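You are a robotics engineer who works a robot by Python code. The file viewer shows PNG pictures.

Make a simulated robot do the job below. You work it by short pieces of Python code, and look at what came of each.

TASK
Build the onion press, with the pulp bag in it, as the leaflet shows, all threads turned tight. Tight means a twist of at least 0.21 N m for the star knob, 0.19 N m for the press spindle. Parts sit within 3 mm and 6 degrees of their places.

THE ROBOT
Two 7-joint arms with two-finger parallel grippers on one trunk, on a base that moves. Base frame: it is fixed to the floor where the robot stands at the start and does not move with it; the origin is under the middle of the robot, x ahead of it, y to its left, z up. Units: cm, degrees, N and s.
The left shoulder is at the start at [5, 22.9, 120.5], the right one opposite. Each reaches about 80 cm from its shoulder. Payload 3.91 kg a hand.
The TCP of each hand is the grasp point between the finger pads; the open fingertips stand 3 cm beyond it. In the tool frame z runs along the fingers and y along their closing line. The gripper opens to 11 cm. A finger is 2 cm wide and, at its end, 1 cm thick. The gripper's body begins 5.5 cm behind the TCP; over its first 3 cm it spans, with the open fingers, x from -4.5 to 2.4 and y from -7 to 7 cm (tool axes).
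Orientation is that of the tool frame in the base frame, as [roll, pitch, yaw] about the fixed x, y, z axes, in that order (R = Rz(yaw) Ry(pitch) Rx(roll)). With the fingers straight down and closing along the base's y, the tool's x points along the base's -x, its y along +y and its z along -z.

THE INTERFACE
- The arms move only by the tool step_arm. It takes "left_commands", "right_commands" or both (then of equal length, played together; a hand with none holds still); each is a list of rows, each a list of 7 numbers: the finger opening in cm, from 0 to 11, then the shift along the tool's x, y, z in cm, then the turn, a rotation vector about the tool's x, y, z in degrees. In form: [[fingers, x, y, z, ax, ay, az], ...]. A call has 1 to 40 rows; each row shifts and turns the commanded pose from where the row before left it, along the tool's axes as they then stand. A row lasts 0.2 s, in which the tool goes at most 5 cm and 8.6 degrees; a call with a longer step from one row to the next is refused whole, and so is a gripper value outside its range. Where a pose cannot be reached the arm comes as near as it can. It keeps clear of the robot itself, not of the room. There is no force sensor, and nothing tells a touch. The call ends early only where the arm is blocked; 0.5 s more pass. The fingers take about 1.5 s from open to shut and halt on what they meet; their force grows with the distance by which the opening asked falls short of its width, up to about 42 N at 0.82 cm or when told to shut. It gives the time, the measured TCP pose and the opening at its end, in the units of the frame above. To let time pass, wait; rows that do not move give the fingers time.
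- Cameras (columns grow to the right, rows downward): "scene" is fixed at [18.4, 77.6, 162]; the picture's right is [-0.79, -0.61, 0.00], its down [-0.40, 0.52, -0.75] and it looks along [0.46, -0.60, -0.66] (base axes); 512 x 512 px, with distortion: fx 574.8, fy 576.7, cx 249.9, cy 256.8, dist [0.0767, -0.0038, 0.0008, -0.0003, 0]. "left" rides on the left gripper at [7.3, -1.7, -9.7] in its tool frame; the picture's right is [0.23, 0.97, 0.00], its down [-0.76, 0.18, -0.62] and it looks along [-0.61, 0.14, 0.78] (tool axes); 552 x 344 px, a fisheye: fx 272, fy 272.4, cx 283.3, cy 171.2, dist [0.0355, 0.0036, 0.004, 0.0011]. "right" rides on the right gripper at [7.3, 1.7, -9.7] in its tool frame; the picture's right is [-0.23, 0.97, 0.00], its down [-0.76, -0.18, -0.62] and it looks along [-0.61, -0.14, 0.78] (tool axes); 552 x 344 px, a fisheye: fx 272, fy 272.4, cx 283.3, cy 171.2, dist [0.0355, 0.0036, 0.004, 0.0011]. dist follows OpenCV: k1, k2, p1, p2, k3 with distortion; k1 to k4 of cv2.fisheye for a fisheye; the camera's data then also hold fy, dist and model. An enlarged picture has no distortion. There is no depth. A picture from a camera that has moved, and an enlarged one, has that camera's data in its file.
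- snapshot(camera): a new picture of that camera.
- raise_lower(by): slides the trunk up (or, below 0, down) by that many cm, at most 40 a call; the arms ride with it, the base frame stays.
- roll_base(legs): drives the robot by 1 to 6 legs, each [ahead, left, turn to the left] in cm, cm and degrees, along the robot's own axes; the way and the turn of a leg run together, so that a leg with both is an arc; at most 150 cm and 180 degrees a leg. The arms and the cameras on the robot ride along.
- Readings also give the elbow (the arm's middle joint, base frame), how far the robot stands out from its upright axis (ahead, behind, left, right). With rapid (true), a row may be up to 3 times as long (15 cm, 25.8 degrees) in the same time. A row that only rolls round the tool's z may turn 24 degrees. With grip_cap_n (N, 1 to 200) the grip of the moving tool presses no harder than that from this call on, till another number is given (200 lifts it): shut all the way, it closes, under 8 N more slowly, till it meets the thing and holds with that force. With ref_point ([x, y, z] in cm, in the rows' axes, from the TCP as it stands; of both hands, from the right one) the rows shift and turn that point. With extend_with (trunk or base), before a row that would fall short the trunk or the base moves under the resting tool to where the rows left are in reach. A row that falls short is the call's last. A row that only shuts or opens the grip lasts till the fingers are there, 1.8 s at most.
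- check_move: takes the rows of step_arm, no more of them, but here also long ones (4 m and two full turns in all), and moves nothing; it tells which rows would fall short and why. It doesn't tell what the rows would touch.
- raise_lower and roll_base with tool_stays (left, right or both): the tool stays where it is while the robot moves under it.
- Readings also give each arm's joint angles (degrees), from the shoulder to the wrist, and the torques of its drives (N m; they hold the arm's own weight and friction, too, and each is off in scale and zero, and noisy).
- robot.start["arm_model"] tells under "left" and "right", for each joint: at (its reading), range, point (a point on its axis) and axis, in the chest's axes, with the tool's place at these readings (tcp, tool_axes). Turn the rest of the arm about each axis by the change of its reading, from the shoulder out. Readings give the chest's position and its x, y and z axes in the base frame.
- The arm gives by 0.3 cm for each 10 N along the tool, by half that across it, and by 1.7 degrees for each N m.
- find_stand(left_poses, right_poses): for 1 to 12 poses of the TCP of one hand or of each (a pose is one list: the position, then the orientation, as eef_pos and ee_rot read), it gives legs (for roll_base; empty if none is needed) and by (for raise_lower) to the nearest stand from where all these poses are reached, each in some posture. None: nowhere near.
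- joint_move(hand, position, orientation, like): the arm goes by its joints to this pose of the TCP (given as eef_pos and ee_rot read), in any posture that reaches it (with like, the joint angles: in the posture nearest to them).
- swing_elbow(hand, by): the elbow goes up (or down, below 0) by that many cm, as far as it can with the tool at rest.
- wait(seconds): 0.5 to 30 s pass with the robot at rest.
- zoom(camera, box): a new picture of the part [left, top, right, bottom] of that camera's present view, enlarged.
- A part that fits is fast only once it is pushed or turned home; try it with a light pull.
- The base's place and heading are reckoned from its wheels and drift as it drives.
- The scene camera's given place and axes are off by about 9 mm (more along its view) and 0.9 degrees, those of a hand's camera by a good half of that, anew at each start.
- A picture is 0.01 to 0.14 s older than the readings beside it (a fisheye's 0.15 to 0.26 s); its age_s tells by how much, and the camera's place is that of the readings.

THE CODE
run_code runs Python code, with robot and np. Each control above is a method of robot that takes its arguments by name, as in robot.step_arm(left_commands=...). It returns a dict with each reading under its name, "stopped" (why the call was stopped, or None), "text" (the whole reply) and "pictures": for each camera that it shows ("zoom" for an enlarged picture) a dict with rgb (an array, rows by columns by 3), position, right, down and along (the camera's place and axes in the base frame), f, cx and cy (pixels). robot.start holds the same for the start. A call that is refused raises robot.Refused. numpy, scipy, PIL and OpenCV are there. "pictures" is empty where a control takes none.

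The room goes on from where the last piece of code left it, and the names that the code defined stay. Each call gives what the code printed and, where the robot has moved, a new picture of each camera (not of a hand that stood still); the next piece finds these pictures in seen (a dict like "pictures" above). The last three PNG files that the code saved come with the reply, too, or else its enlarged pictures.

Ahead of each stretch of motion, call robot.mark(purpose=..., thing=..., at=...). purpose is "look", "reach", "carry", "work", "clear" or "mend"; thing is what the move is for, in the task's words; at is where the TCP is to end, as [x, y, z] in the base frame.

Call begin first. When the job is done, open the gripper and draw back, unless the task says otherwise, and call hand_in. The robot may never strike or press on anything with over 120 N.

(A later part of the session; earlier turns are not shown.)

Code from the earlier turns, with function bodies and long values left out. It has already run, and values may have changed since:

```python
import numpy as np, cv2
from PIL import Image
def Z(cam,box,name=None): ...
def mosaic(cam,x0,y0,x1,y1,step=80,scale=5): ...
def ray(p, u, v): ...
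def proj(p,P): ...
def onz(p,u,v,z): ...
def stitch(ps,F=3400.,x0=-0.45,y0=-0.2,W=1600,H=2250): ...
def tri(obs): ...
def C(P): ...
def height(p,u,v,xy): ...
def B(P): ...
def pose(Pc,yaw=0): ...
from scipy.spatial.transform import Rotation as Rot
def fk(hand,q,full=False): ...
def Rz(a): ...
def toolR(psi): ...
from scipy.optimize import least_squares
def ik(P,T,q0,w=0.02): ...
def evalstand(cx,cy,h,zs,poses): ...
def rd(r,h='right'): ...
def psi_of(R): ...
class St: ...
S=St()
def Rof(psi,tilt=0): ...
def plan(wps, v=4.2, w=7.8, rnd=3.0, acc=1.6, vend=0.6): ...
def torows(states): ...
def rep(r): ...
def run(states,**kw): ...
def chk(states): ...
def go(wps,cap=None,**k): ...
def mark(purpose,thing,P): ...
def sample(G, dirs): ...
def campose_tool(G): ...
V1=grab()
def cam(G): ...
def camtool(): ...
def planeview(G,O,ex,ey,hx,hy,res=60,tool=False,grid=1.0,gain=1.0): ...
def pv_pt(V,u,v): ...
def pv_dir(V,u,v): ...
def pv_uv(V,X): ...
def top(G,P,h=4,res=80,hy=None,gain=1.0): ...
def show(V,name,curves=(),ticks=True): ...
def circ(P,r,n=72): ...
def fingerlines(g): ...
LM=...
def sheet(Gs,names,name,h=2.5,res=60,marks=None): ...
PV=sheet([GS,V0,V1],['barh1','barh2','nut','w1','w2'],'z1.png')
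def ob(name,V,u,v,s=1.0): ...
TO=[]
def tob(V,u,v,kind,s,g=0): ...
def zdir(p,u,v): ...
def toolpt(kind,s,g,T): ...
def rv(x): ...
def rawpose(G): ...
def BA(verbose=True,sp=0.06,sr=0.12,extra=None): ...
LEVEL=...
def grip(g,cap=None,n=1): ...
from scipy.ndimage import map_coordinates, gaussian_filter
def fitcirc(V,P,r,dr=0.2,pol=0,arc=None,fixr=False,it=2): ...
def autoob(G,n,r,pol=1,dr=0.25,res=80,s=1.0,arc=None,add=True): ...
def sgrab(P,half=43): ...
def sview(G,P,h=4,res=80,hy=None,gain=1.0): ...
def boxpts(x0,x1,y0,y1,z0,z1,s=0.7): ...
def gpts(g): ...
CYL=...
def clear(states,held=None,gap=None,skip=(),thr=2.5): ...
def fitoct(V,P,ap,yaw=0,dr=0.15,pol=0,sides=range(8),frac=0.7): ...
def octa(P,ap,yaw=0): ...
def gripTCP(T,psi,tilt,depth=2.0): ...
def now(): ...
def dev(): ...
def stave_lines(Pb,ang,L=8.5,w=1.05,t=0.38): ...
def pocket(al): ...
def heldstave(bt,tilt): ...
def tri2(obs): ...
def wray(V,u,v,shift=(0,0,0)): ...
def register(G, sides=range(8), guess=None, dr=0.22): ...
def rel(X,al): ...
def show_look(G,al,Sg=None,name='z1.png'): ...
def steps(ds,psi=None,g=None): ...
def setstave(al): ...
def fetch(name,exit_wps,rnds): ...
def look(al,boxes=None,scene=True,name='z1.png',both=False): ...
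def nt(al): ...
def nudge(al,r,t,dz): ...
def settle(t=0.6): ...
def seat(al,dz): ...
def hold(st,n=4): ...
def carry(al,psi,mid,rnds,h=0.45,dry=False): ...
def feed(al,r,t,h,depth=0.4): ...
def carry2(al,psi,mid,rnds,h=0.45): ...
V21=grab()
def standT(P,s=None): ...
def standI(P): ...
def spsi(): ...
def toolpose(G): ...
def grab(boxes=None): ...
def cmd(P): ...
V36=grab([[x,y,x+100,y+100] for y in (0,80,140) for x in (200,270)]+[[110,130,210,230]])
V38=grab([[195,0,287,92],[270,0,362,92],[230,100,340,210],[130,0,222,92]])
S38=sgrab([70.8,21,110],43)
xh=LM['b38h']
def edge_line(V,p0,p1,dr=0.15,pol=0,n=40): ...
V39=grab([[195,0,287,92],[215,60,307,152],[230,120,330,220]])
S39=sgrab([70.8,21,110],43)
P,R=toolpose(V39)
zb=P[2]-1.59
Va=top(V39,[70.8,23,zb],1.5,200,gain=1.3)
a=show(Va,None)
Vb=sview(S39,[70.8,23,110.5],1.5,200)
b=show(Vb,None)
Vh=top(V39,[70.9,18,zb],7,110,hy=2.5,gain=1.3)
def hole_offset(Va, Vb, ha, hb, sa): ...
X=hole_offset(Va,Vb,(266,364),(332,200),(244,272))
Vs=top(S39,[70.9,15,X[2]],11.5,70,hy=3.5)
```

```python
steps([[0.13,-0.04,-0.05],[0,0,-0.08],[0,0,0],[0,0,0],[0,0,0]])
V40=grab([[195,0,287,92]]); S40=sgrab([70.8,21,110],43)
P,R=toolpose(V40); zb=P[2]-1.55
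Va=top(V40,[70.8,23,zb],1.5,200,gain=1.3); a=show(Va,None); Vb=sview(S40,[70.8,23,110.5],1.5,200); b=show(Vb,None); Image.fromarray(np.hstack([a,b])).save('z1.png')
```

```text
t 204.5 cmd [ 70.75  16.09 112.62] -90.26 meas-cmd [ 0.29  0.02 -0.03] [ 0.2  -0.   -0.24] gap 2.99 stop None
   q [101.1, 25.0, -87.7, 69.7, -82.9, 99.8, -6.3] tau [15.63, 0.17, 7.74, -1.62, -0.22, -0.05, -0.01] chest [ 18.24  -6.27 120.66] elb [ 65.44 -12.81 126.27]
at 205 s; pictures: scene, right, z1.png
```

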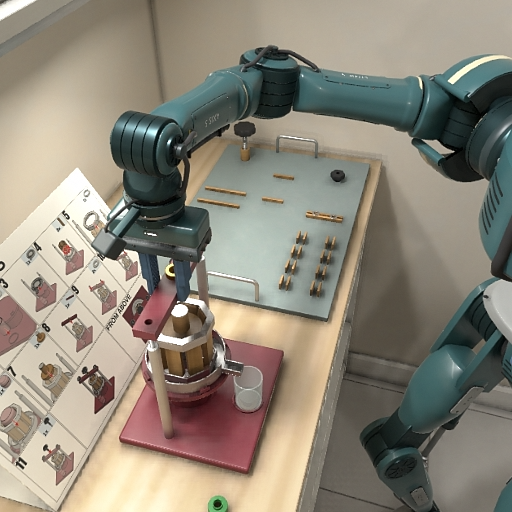

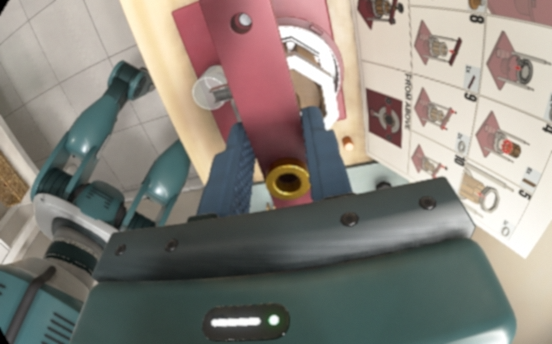

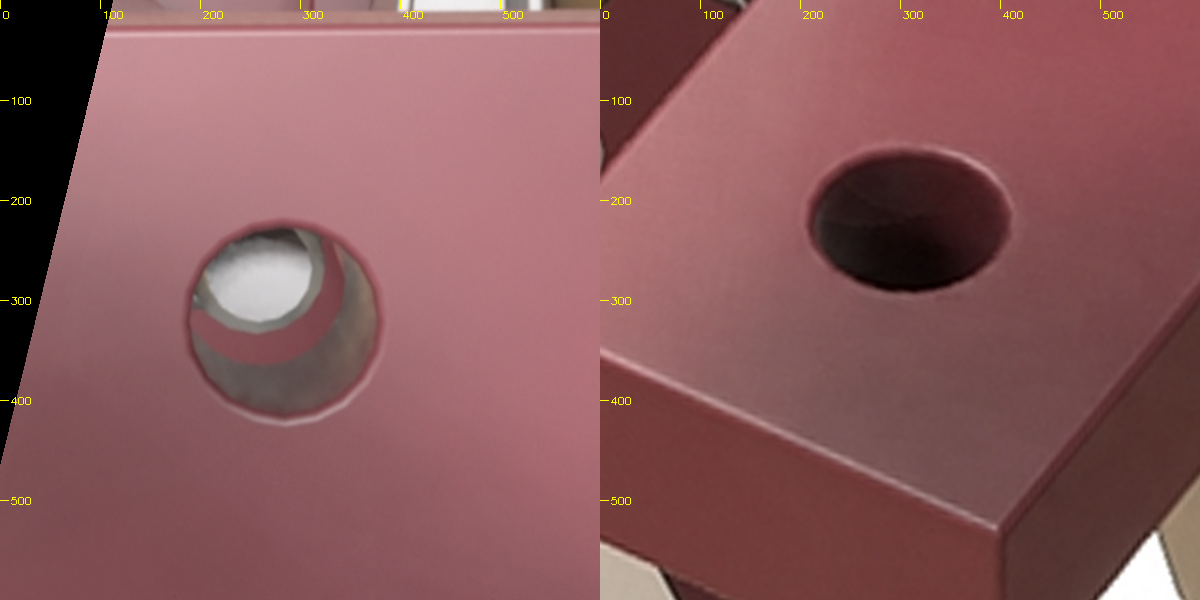

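```python
steps([[0.02,0,-0.15],[0,0,-0.2],[0,0,-0.2],[0,0,-0.15],[0,0,0],[0,0,0]])
V41=grab([[195,0,287,92]]); S41=sgrab([70.8,21,110],43); S41['tiles']+=sgrab([70.8,10,110],43)['tiles']
P,R=toolpose(V41); zb=P[2]-1.55
a=show(top(V41,[70.8,23,zb],1.2,200,gain=1.3),None); Vs=top(S41,[70.9,15,110.55],11.5,60,hy=4)
b=show(Vs,None,[np.array([[70.77+s*1.5,23.02,110.55],[70.9+s*1.5,5.44,110.55]]) for s in(-1,1)]); Image.fromarray(np.hstack([a,b])).save('z1.png')
```

```text
t 205.9 cmd [ 70.77  16.09 111.92] -90.26 meas-cmd [0.24 0.1  0.  ] [ 0.2  -0.   -0.14] gap 2.99 stop None
   q [100.5, 25.1, -87.9, 69.8, -83.2, 99.2, -6.5] tau [15.14, 0.18, 7.86, -1.81, -0.39, -0.16, 0.0] chest [ 18.22  -6.28 120.66] elb [ 65.73 -13.13 125.99]
at 206 s; pictures: scene, right, z1.png
```

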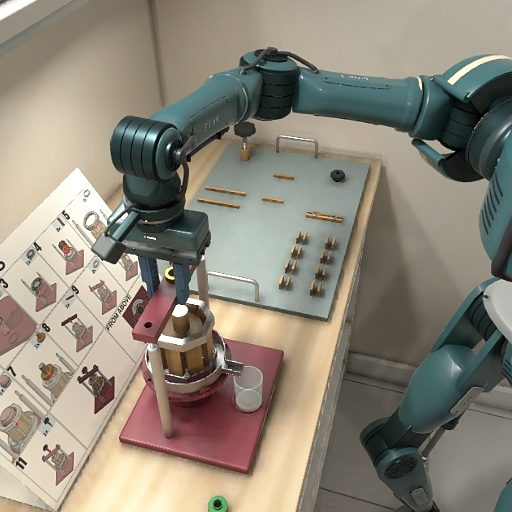

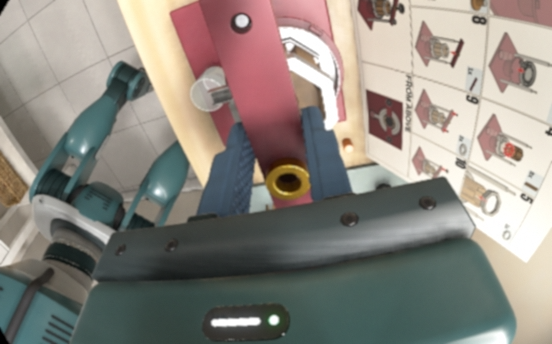

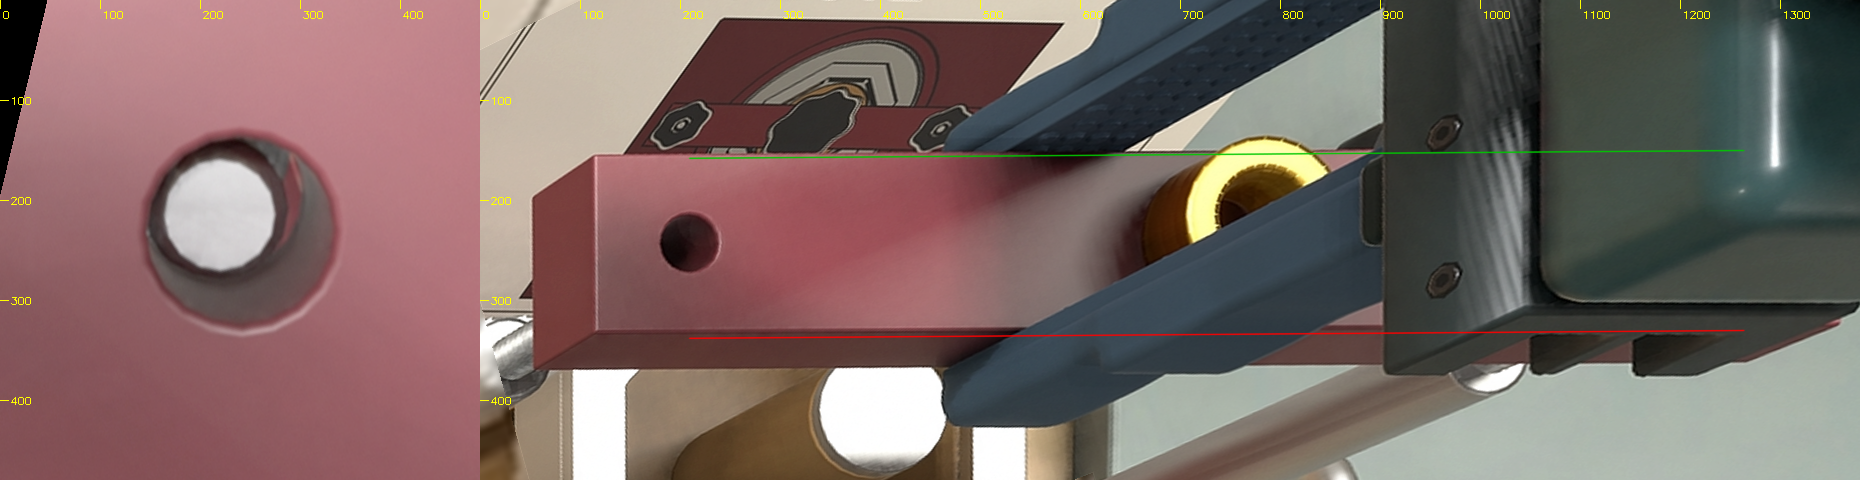

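```python
steps([[-0.04,0,-0.3],[0,0,-0.5],[0,0,-0.6],[0,0,-0.5],[0,0,-0.35],[0,0,-0.2],[0,0,0],[0,0,0]])
S42=sgrab([70.8,21,108],43); S42['tiles']+=sgrab([70.8,10,108],43)['tiles']
show(sview(S42,[70.8,15,108],7,60,hy=9),'z1.png',[np.array([[70.77+s*1.5,23.02,108.07],[70.9+s*1.5,5.44,108.07]]) for s in(-1,1)])
```

```text
t 207.8 cmd [ 70.73  16.09 109.47] -90.26 meas-cmd [0.32 0.1  0.21] [ 0.2  -0.   -0.24] gap 2.99 stop None
   q [98.2, 25.7, -88.7, 71.3, -84.5, 96.8, -5.8] tau [15.99, -0.39, 7.75, -1.59, -0.25, -0.01, 0.0] chest [ 18.24  -6.27 120.66] elb [ 65.83 -13.24 124.81]
at 208 s; pictures: scene, right, z1.png
```

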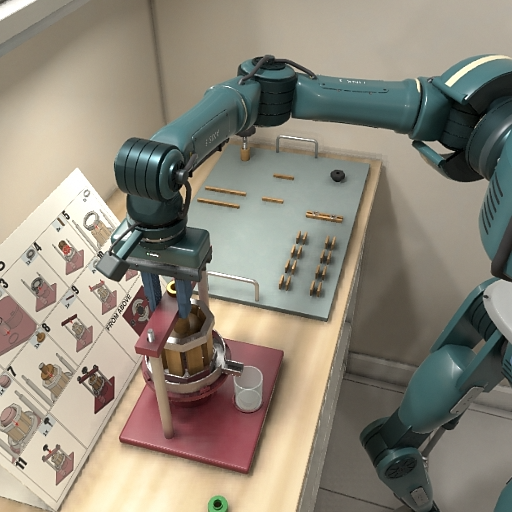

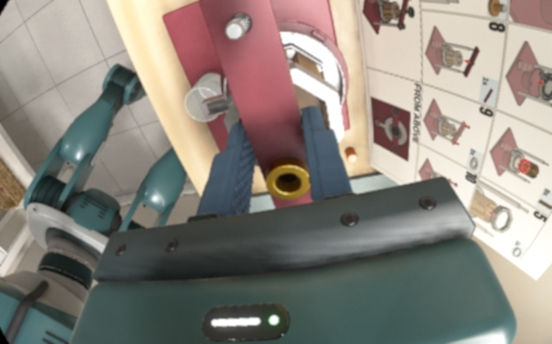

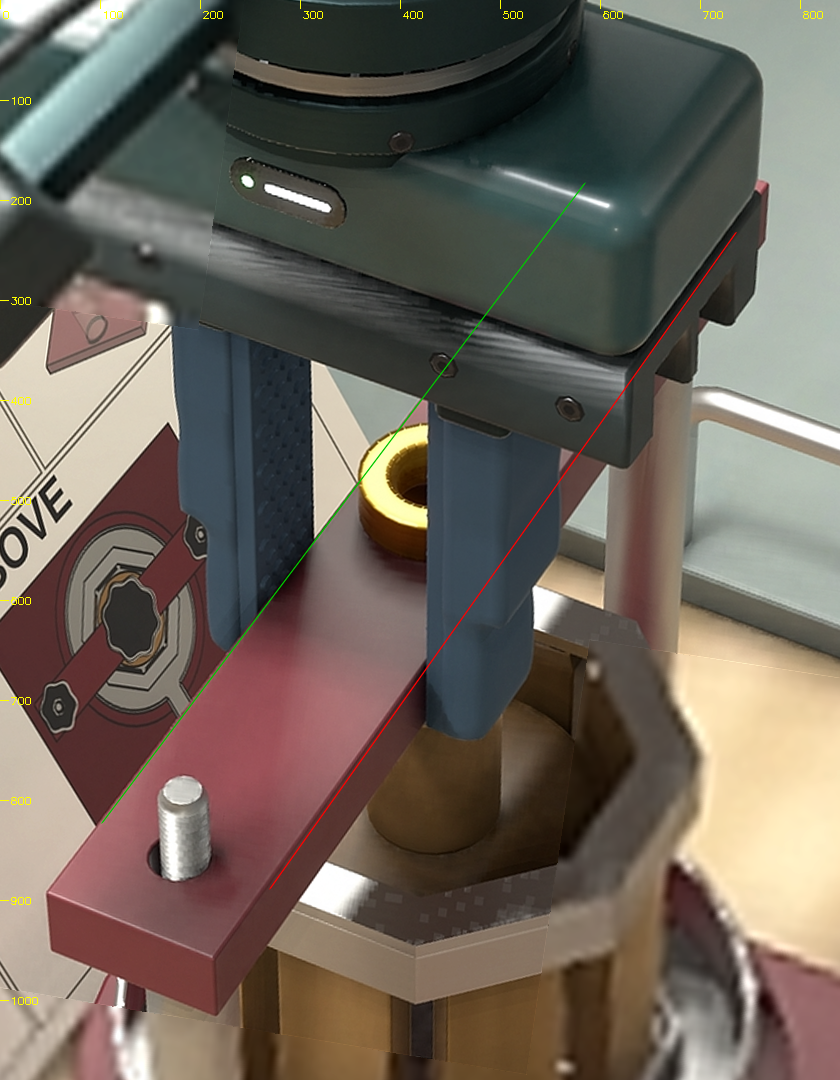

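```python
steps([[-0.06,0,-0.08],[0,0,-0.1],[0,0,0],[0,0,0]])
mark('clear','crossbar',S.P+[0,0,5]); grip(4.4)
S43=sgrab([70.8,21,108],43); show(sview(S43,[70.8,21,108],3.5,100),'z2.png',[np.array([[70.77+s*1.5,23.02,108.07],[70.9+s*1.5,5.44,108.07]]) for s in(-1,1)])
WC=(LM['w1']+LM['w2'])/2
ims=[show(top(G_,WC,2.5,80,hy=4.5),None,[circ(LM['w1'],0.81),circ(LM['w2'],0.81)]) for G_ in (V21,V36,V1)]; Image.fromarray(np.hstack(ims)).save('z1.png')
```

```text
t 208.6 cmd [ 70.67  16.09 109.29] -90.26 meas-cmd [ 0.3   0.07 -0.01] [ 0.3  -0.   -0.24] gap 2.99 stop None
   q [98.1, 26.0, -88.7, 71.9, -84.6, 96.6, -5.5] tau [14.92, 0.15, 7.61, -1.12, -0.13, -0.05, -0.06] chest [ 18.23  -6.28 120.67] elb [ 65.93 -13.62 124.89]
t 209.2 cmd [ 70.67  16.09 109.29] -90.26 meas-cmd [0.3  0.09 0.02] [ 0.3  -0.   -0.24] gap 4.36 stop None
   q [98.1, 26.0, -88.6, 71.8, -84.6, 96.5, -5.5] tau [13.08, -0.31, 6.08, -1.75, -0.23, -0.12, -0.05] chest [ 18.2   -6.29 120.67] elb [ 65.93 -13.62 124.89]
at 209 s; pictures: scene, right, z2.png, z1.png
```

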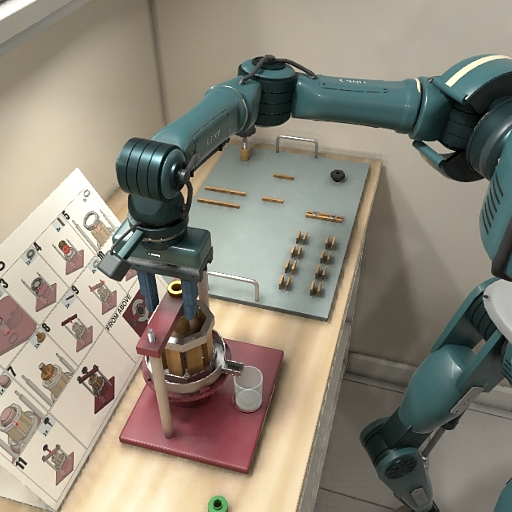

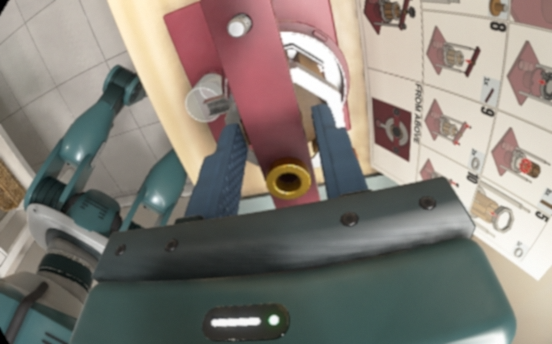

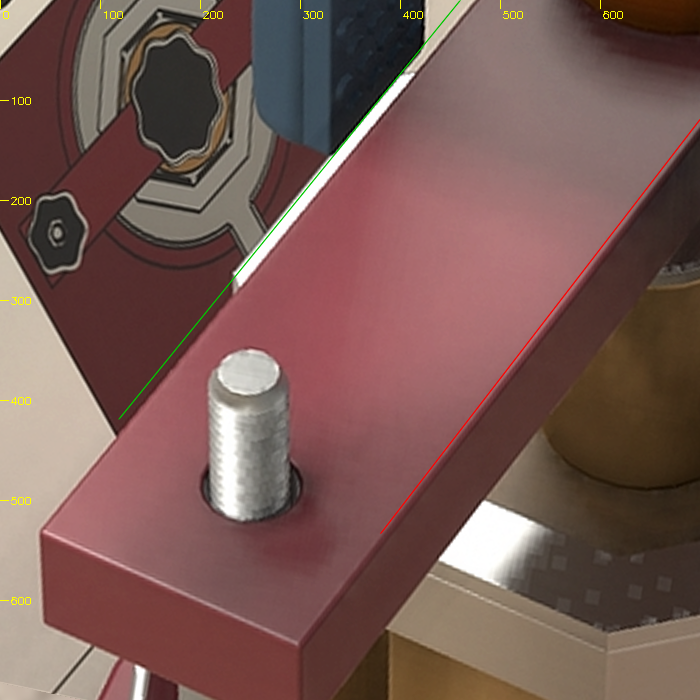

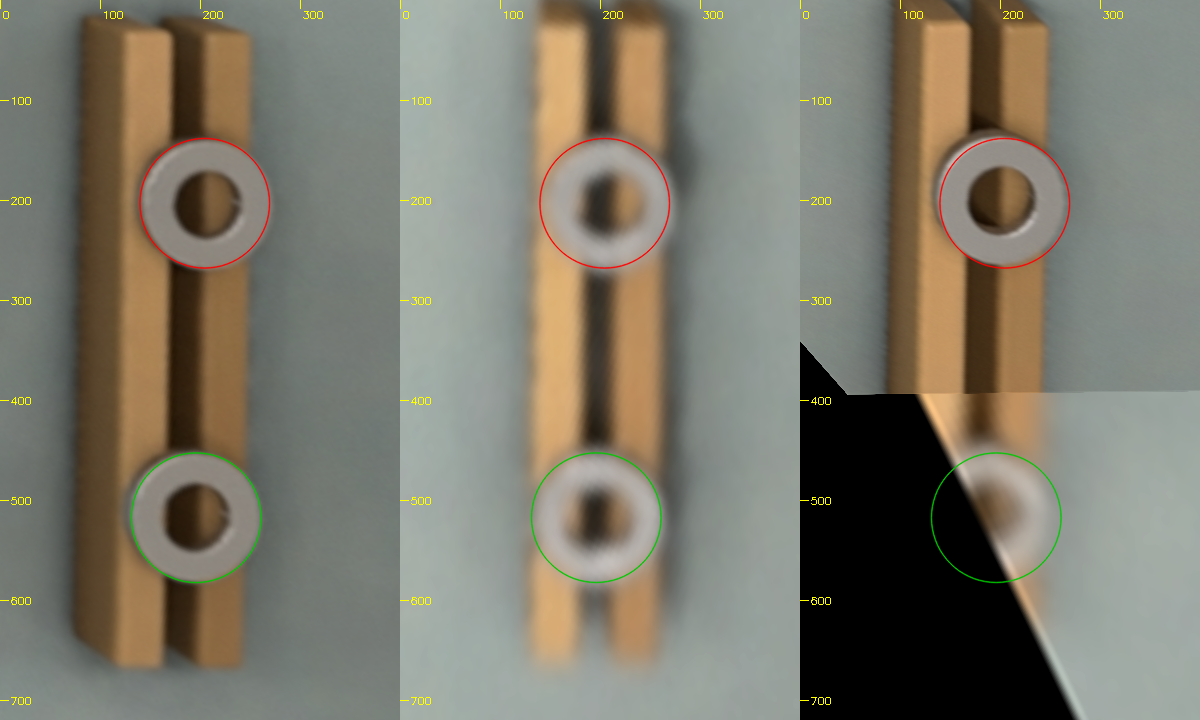

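```python
CYL.update(bar1=(70.8,19,1.6,108.1),bar2=(70.85,9.5,1.6,108.1),nut=(70.84,14.23,1.4,108.9),studR=(70.9,5.44,0.42,109.6),studL=(70.77,23.02,0.42,109.6))
OFF0=np.array([-0.1,0.05,0.1])
Pk=cmd(LM['w1']+[0,0,2.6]); ps_=-180.9-spsi()+0.2; mark('reach','washer',Pk)
st=plan([(S.P+[0,0,5],S.psi,4.4),([66,3,115],-110,3.4),([61.5,-22,106],-155,3),(Pk+[0,0,6.5],ps_,3),(Pk+[0,0,1.9],ps_,3)],rnd=[3,5,8,3],vend=0.5); clear(st); r=chk(st)
run(hold(st,4))
V44=grab([[230,60,322,152],[230,110,322,202]]); S44=sgrab(LM['w1']+[0,0,2])
Va=top(V44,LM['w1'],3,130); Vb=sview(S44,LM['w1']+[0,0,1],3,130); Image.fromarray(np.hstack([show(Va,None,[circ(LM['w1'],0.8)]),show(Vb,None,[circ(LM['w1'],0.8)])])).save('z1.png'); print(toolpose(V44)[0],psi_of(toolpose(V44)[1]))
```

```text
clear {'studR': (2.32, 4.3), 'bar1': (0.97, 1.0), 'nut': (1.02, 1.7)}
19 rows: every row is in reach
t 213.9 cmd [ 60.31 -36.42  91.49] -181.18 meas-cmd [ 0.06  0.27 -0.1 ] [ 0.3  -0.11 -0.02] gap 3.05 stop None
   q [97.4, 131.8, -115.4, 128.1, -106.2, 77.5, 38.0] tau [-1.29, -0.96, 5.57, 0.77, -0.21, -0.14, 0.01] chest [ 18.11  -6.36 120.77] elb [ 35.85 -52.4  117.12]
[ 60.58 -35.84  91.51] 179.2720171185106
at 214 s; pictures: scene, right, z1.png
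```

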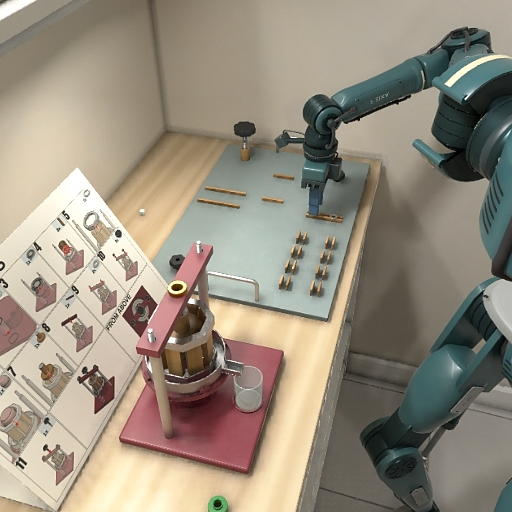

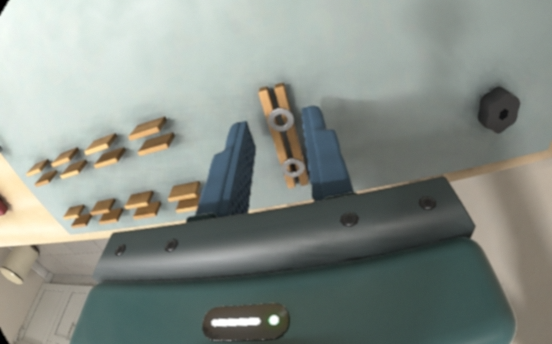

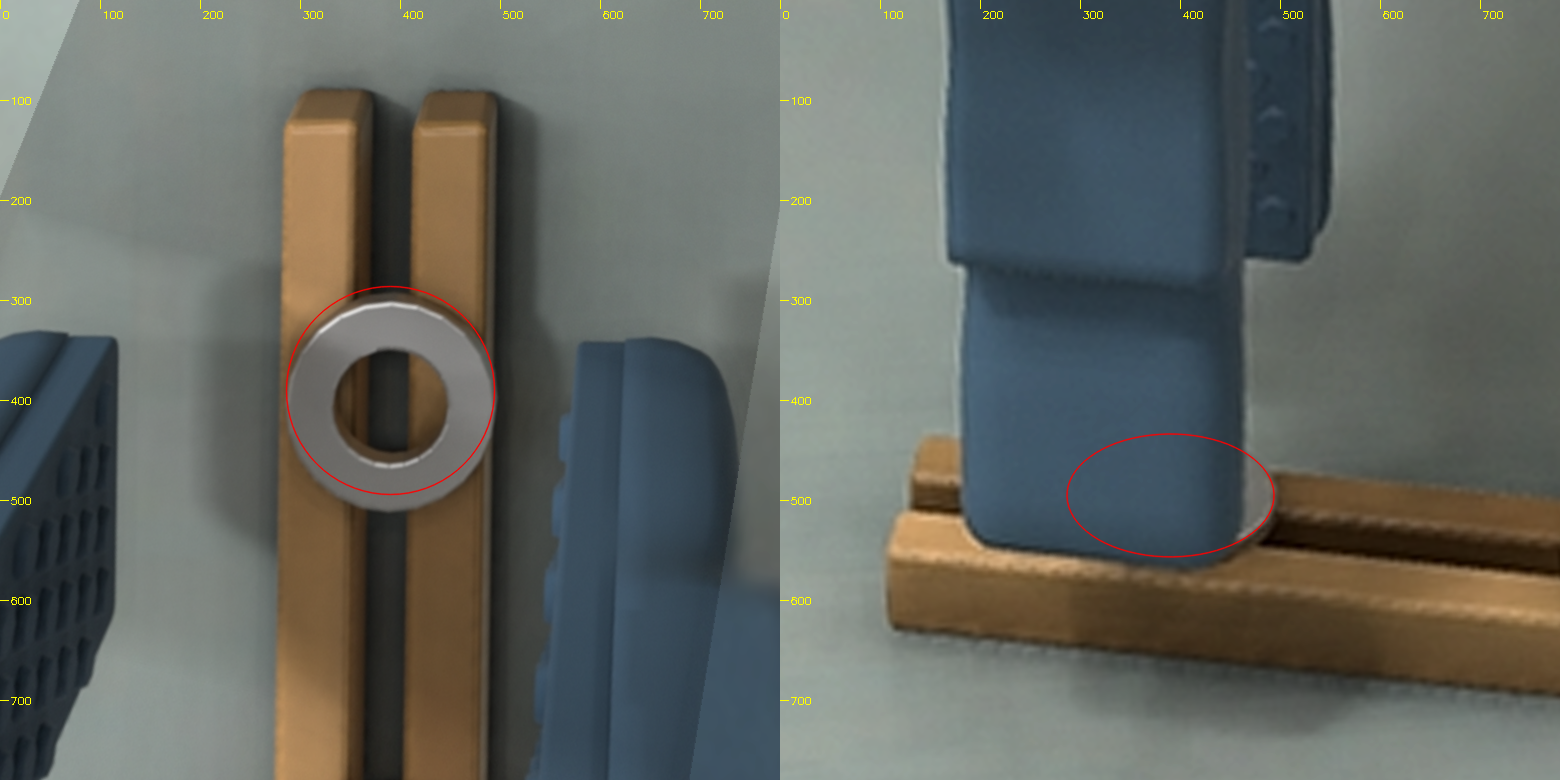

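```python
ob('w1',Va,391,407); TO.append(('tipB',1,3.05,pv_dir(Vb,530,261),V44))
V44['tiles']+=[Z('right',[452,60,544,152])]
autoob(V44,'w2',0.8,pol=0,dr=0.25)
PV.update(sheet([V44],['knob2'],'z2.png',h=2.5,res=80,marks=1))
BA(False); P,R=toolpose(V44); print(P,P-LM['w1'],LM['w1'],LM['w2'],psi_of(R),P-standT(S.P))
```

```text
w2 53 [-0.11  0.04  0.  ] 0.801 0.83
cost 47.791462341211975 dc [ 0.32  0.41 -1.1 ] [0.03 0.02 0.05] dr [-0.22 -0.24  0.57] [0.05 0.08 0.07]
scene [-0.09 -0.7   0.47 -0.   -1.01 -0.43] [0.14 0.11 0.2  0.07 0.09 0.07]
T [ 0.95  0.08  0.39  2.3   4.58  2.52 -6.42  0.97  0.05] stands [-0.06  0.54  0.48]
[ 60.61 -35.81  91.44] [0.2  0.1  4.31] [ 60.42 -35.91  87.14] [ 56.52 -35.76  87.14] 179.28288682431355 [ 0.06  0.15 -0.04]
at 214 s; pictures: z2.png
```

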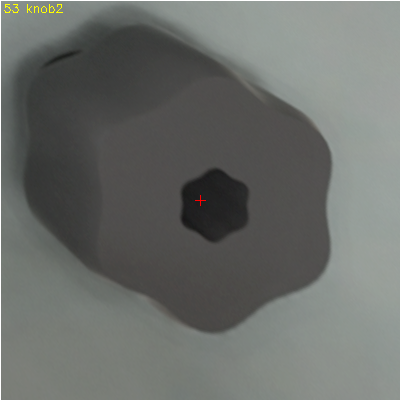

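```python
ob('knob2',PV[(53,'knob2')],215,205,1.5)
steps([[-0.1,-0.02,-0.5],[-0.06,0,-0.55],[0,0,-0.4],[0,0,-0.25],[0,0,0],[0,0,0]],g=2.6)
grip(0,5)
V45=grab([[230,85,322,177]]); S45=sgrab(LM['w1']+[0,0,2])
Va=planeview(V45,[0,0,2.6],[0,1,0],[-1,0,0],2.5,2.5,140,tool=True); Vb=sview(S45,LM['w1']+[0,0,0.5],2.5,140); Image.fromarray(np.hstack([show(Va,None,[circ([0,0,2.6],0.8)]),show(Vb,None,[circ(LM['w1'],0.8)])])).save('z1.png')
```

```text
t 215.2 cmd [ 60.15 -36.44  89.79] -181.18 meas-cmd [0.01 0.11 0.01] [ 0.3   0.09 -0.32] gap 2.56 stop None
   q [97.2, 131.2, -118.7, 127.1, -108.1, 74.6, 38.7] tau [-1.37, -0.9, 5.52, 0.44, -0.18, -0.14, -0.02] chest [ 18.11  -6.36 120.77] elb [ 36.47 -52.22 117.4 ]
t 216.4 cmd [ 60.15 -36.44  89.79] -181.18 meas-cmd [0.03 0.16 0.02] [ 0.4  -0.01 -0.22] gap 1.59 stop None
   q [97.2, 131.2, -118.7, 127.1, -108.1, 74.6, 38.6] tau [-1.6, -0.7, 5.32, 0.5, -0.33, -0.02, 0.01] chest [ 18.12  -6.35 120.77] elb [ 36.47 -52.22 117.4 ]
at 216 s; pictures: scene, right, z1.png
```

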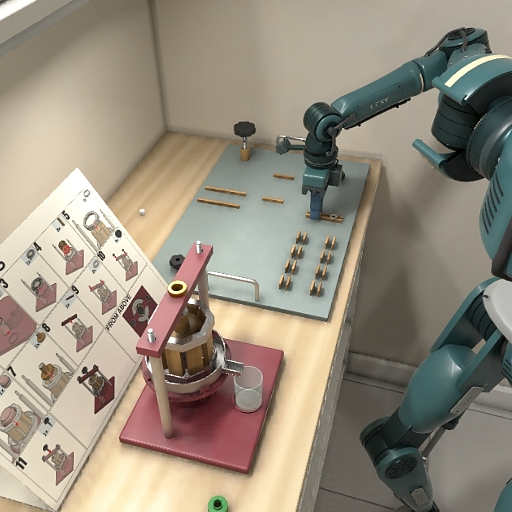

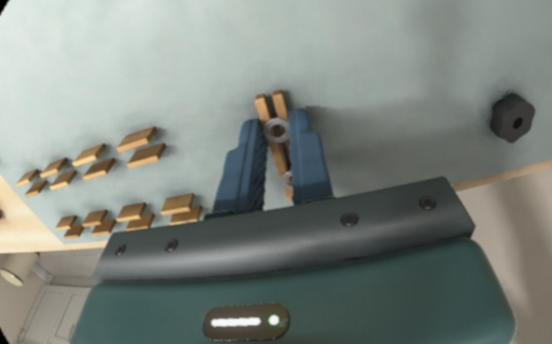

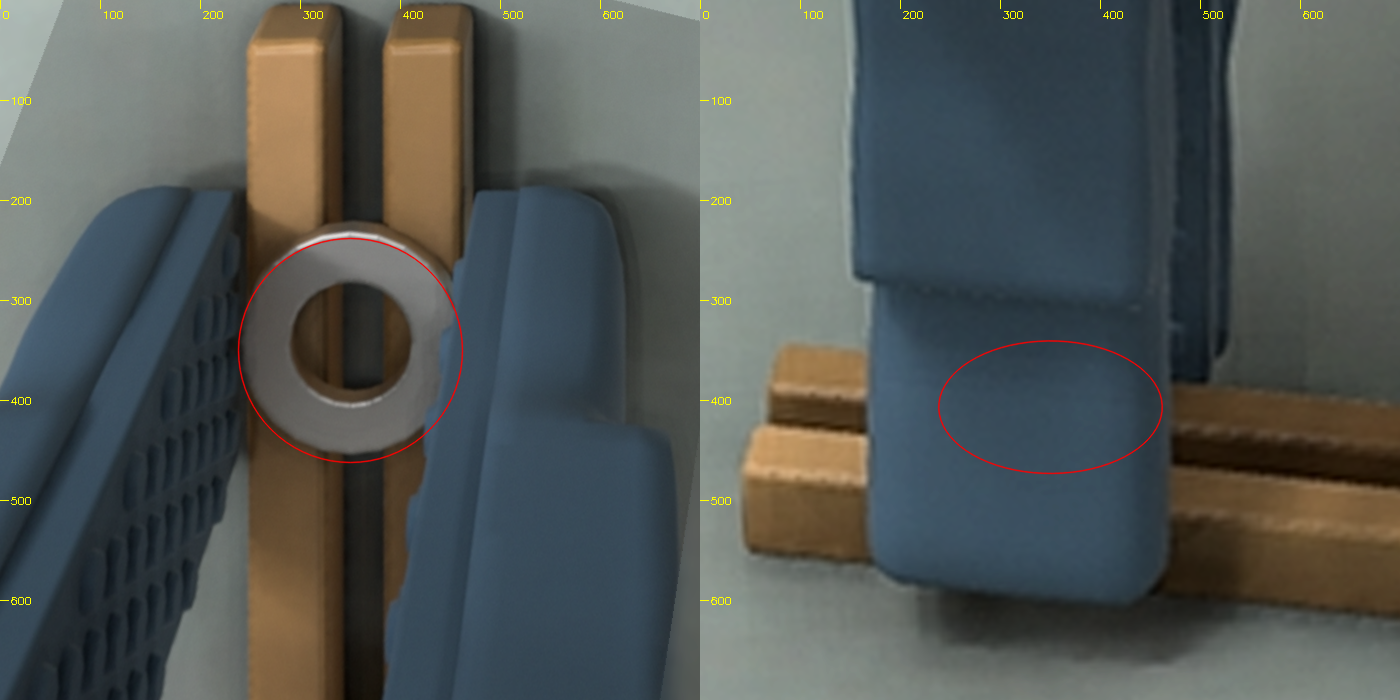

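```python
mark('carry','washer',[70.8,22.5,111.2])
steps([[0,0,0.15],[0,0,0.2],[0,0,0.3],[0,0,0.5],[0,0,0.5],[0,0,0],[0,0,0]])
V46=grab([[230,85,322,177]]); S46=sgrab(LM['w1']+[0,0,2])
Va=planeview(V46,[0,0,2.6],[0,1,0],[-1,0,0],2.5,2.5,140,tool=True); Vb=sview(S46,LM['w1']+[0,0,1.5],2.5,140); Image.fromarray(np.hstack([show(Va,None,[circ([0,0,2.6],0.8)]),show(Vb,None,[circ(LM['w1'],0.8)])])).save('z1.png')
```

```text
t 217.9 cmd [ 60.15 -36.44  91.44] -181.18 meas-cmd [-0.07  0.08 -0.01] [ 0.3  -0.01 -0.32] gap 1.54 stop None
   q [97.6, 132.2, -115.7, 128.3, -106.6, 77.6, 38.1] tau [-1.23, -1.25, 5.46, 0.41, -0.16, -0.09, 0.0] chest [ 18.09  -6.36 120.86] elb [ 35.43 -52.38 117.6 ]
at 218 s; pictures: scene, right, z1.png
```

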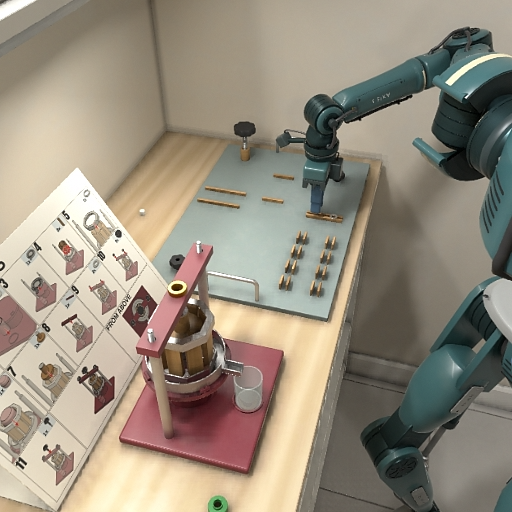

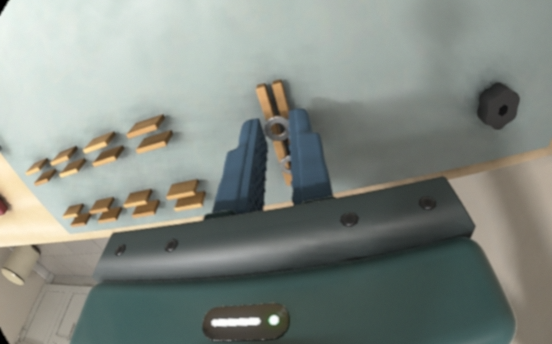

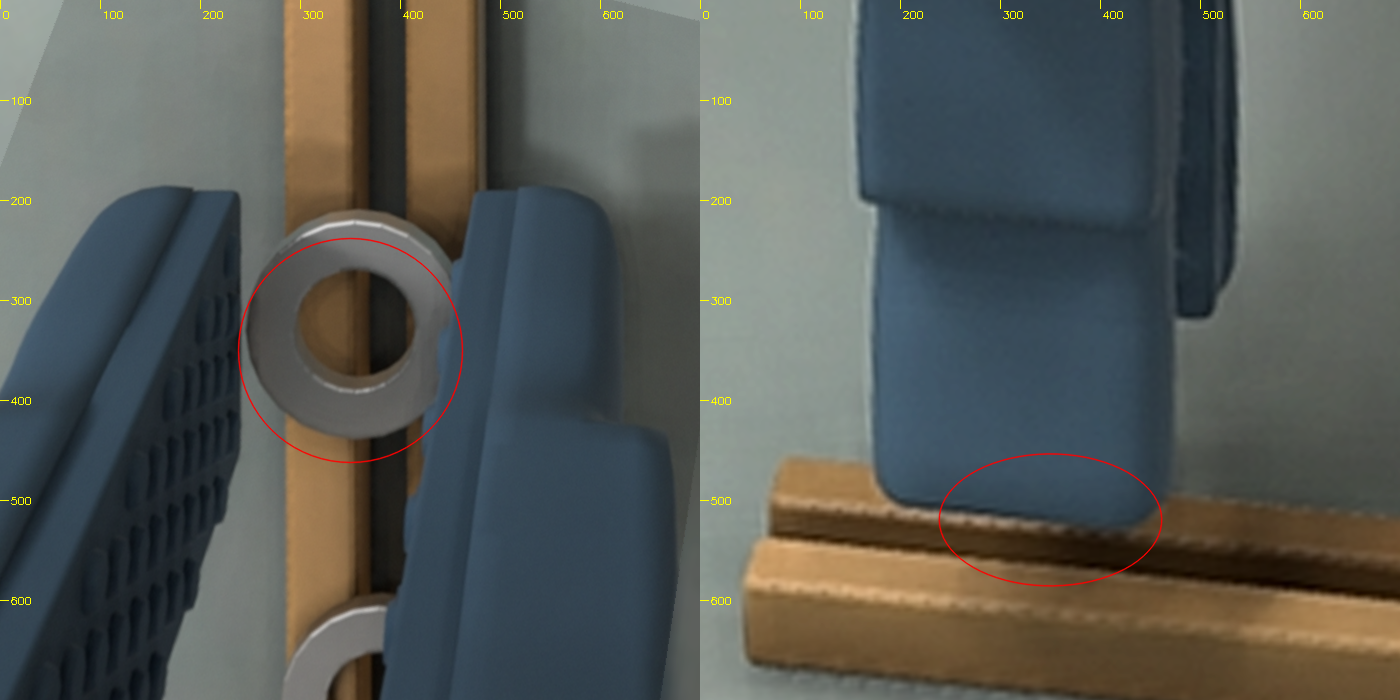

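```python
OFF0=np.array([0.18,0.0,0.18])
Ph=cmd(LM['topL']+[0,0,0.55+2.96]); ps_=-240
st=plan([(S.P+[0,0,8],S.psi,0),([62,-5,114],-212,0),([68,19,116],-236,0),(Ph+[0,0,2.2],ps_,0),(Ph,ps_,0)],rnd=[4,8,3,1.5],acc=1.0,vend=0.3,v=3.6); clear(st,gap=1.6); r=chk(st)
assert 'every row' in r['text']; run(hold(st))
def wlook(T,name='z1.png',h=1.6,res=220,dz=0.5):
    G=grab([[232,75,324,167]]); Sg=sgrab(T+[0,0,1]); P,R=toolpose(G); print('tool',P-T,psi_of(R),'tool-cmd',P-standT(S.P))
    Va=planeview(G,T+[0,0,dz],R[:,1]*[1,1,0]/np.linalg.norm(R[:2,1]),-R[:,0]*[1,1,0]/np.linalg.norm(R[:2,0]),h,h,res,gain=1.3); Vb=sview(Sg,T+[0,0,0.3],h,res,gain=1.2)
    Image.fromarray(np.hstack([show(Va,None,[circ(T,0.3)]),show(Vb,None,[circ(T,0.3)])])).save(name); return G,Va,Vb
G,Va,Vb=wlook(LM['topL'])
```

```text
clear {'studL': (0.53, 25.0), 'bar1': (2.13, 25.0)}
25 rows: every row is in reach
t 223.8 cmd [ 70.85  22.49 112.9 ] -240.0 meas-cmd [ 0.17 -0.1   0.18] [ 0.41 -0.11 -0.2 ] gap 1.54 stop None
   q [103.0, 10.7, -91.1, 48.8, -81.1, 99.0, 136.6] tau [14.12, 0.08, 4.74, -1.5, -0.19, -0.12, 0.01] chest [ 18.12  -6.25 120.09] elb [ 62.05  -6.06 126.68]
tool [-0.03 -0.14  3.65] 120.26424836087749 tool-cmd [ 0.15 -0.14  0.32]
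at 224 s; pictures: scene, right, z1.png
```

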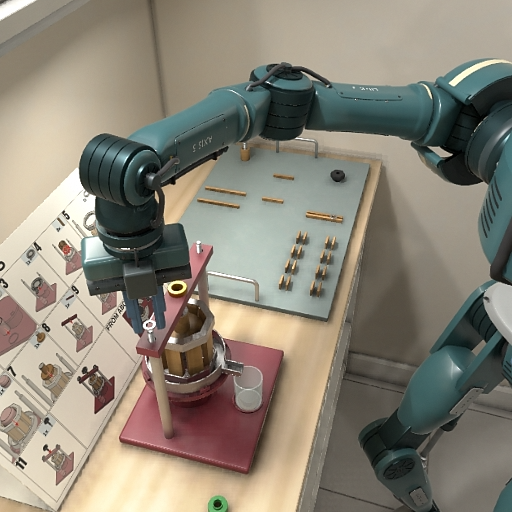

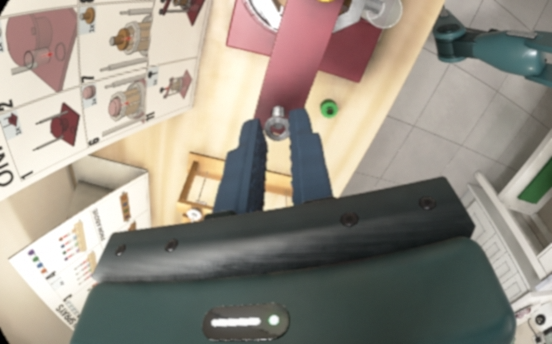

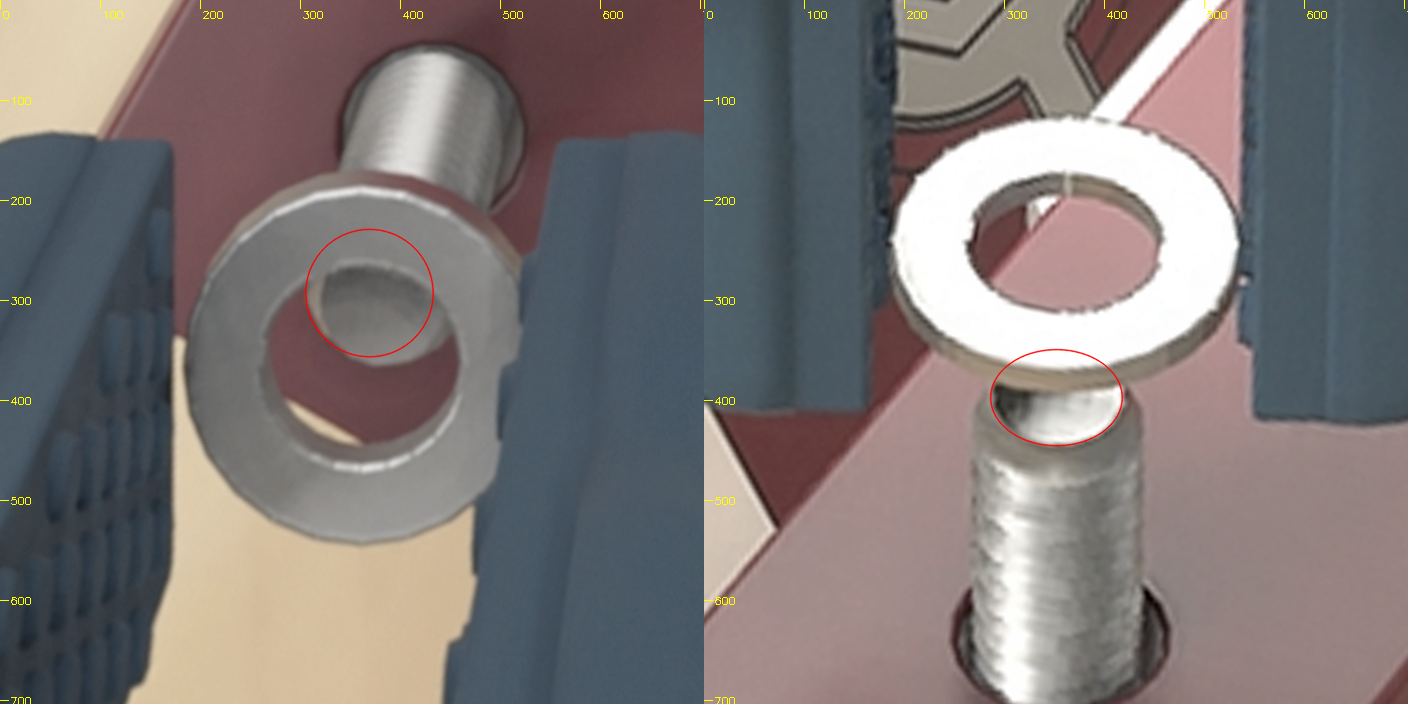

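```python
def woff(Va,Vb,wa,wb,sa,T):
    o,d=wray(Va,*sa); sh=T-(o+d*(T[2]-o[2])/d[2])
    X,e=tri2([wray(Va,*wa,sh),wray(Vb,*wb)]); P,R=toolpose(Va['G'])
    print('shift',sh,'part-stud',X-T,np.round(e,3),'in tool',R.T@(X-P-sh),'tool-cmd',P+sh-standT(S.P)); return X-T
d=woff(Va,Vb,(362,365),(363,242),(384,301),LM['topL'])
```

```text
shift [0.08 0.   0.  ] part-stud [ 0.06 -0.17  0.84] [0.01 0.01] in tool [0.04 0.02 2.8 ] tool-cmd [ 0.23 -0.14  0.32]
at 224 s; pictures: none, as the robot has not moved
```

```python
steps([[-0.04,0.12,-0.2],[0,0,-0.2],[0,0,-0.07],[0,0,0],[0,0,0],[0,0,0]])
G,Va,Vb=wlook(LM['topL'],h=1.3,res=240,dz=0.3)
```

```text
t 225.1 cmd [ 70.81  22.61 112.43] -240.0 meas-cmd [0.2  0.01 0.22] [ 0.41 -0.11 -0.2 ] gap 1.54 stop None
   q [102.6, 10.4, -91.2, 48.6, -81.3, 98.6, 136.6] tau [14.11, 0.04, 4.84, -1.44, -0.23, -0.13, -0.03] chest [ 18.12  -6.25 120.09] elb [ 62.01  -5.7  126.34]
tool [-0.13  0.03  3.12] 120.31878301326232 tool-cmd [ 0.09 -0.09  0.26]
at 225 s; pictures: scene, right, z1.png
```

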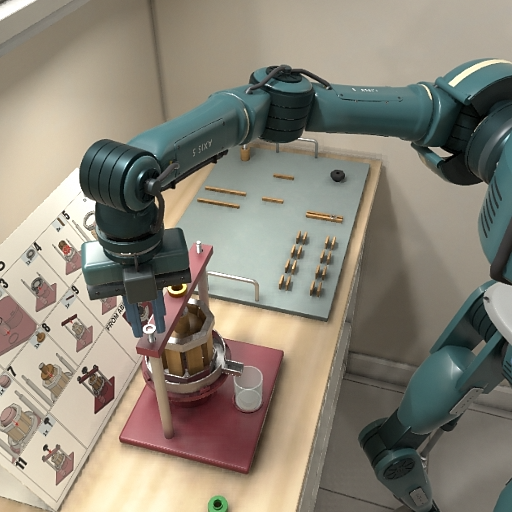

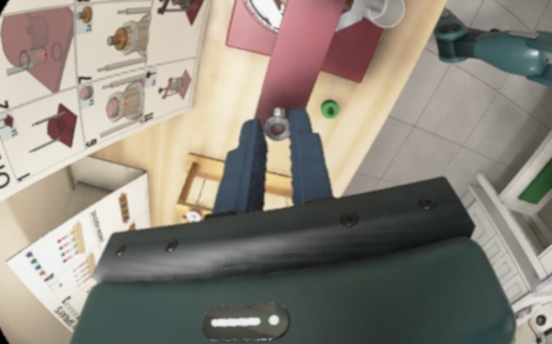

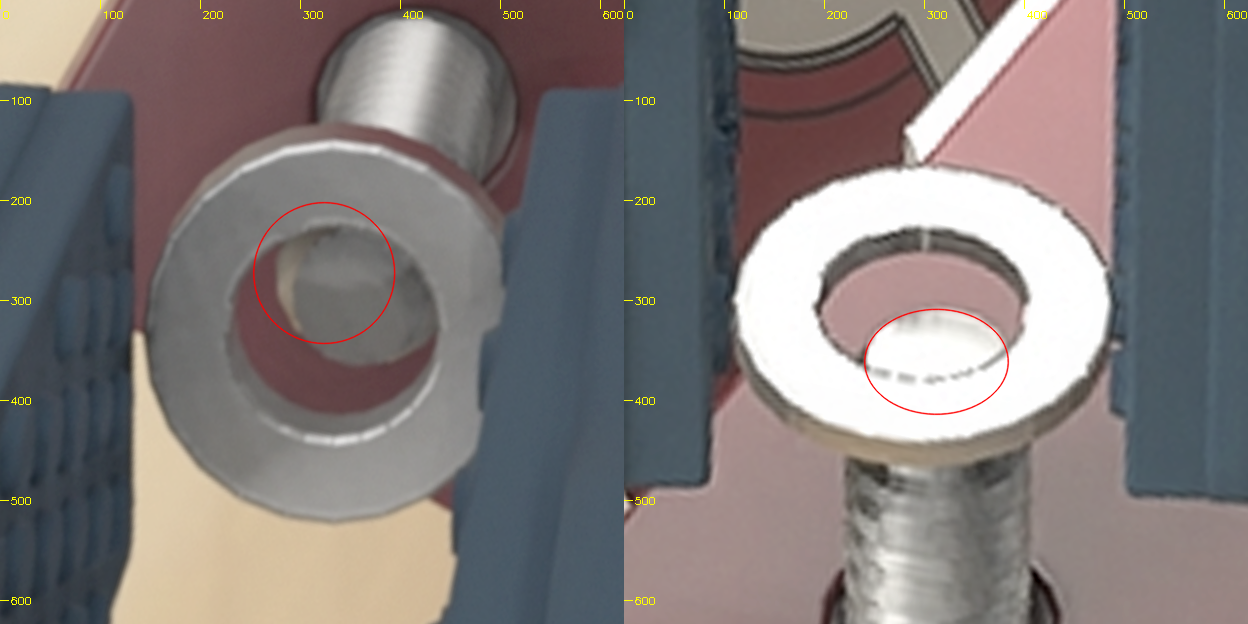

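```python
d=woff(Va,Vb,(334,330),(299,303),(363,296),LM['topL'])
```

```text
shift [ 0.19 -0.    0.  ] part-stud [0.07 0.   0.32] [0.01 0.01] in tool [0.05 0.02 2.8 ] tool-cmd [ 0.28 -0.09  0.26]
at 225 s; pictures: none, as the robot has not moved
```

```python
steps([[-0.045,0,-0.03],[0,0,-0.07],[0,0,-0.12],[0,0,-0.14],[0,0,-0.14],[0,0,0],[0,0,0]])
G,Va,Vb=wlook(LM['topL'],h=1.3,res=240,dz=-0.15)
```

```text
t 226.6 cmd [ 70.76  22.61 111.93] -240.0 meas-cmd [ 0.25 -0.01  0.3 ] [ 0.41 -0.11 -0.2 ] gap 1.54 stop None
   q [102.1, 10.8, -91.3, 49.6, -81.4, 98.1, 137.2] tau [14.05, 0.41, 4.98, -1.78, -0.26, -0.15, 0.01] chest [ 18.12  -6.25 120.09] elb [ 62.27  -6.06 126.33]
tool [-0.13 -0.01  2.58] 120.36549214637071 tool-cmd [ 0.13 -0.13  0.22]
at 227 s; pictures: scene, right, z1.png
```

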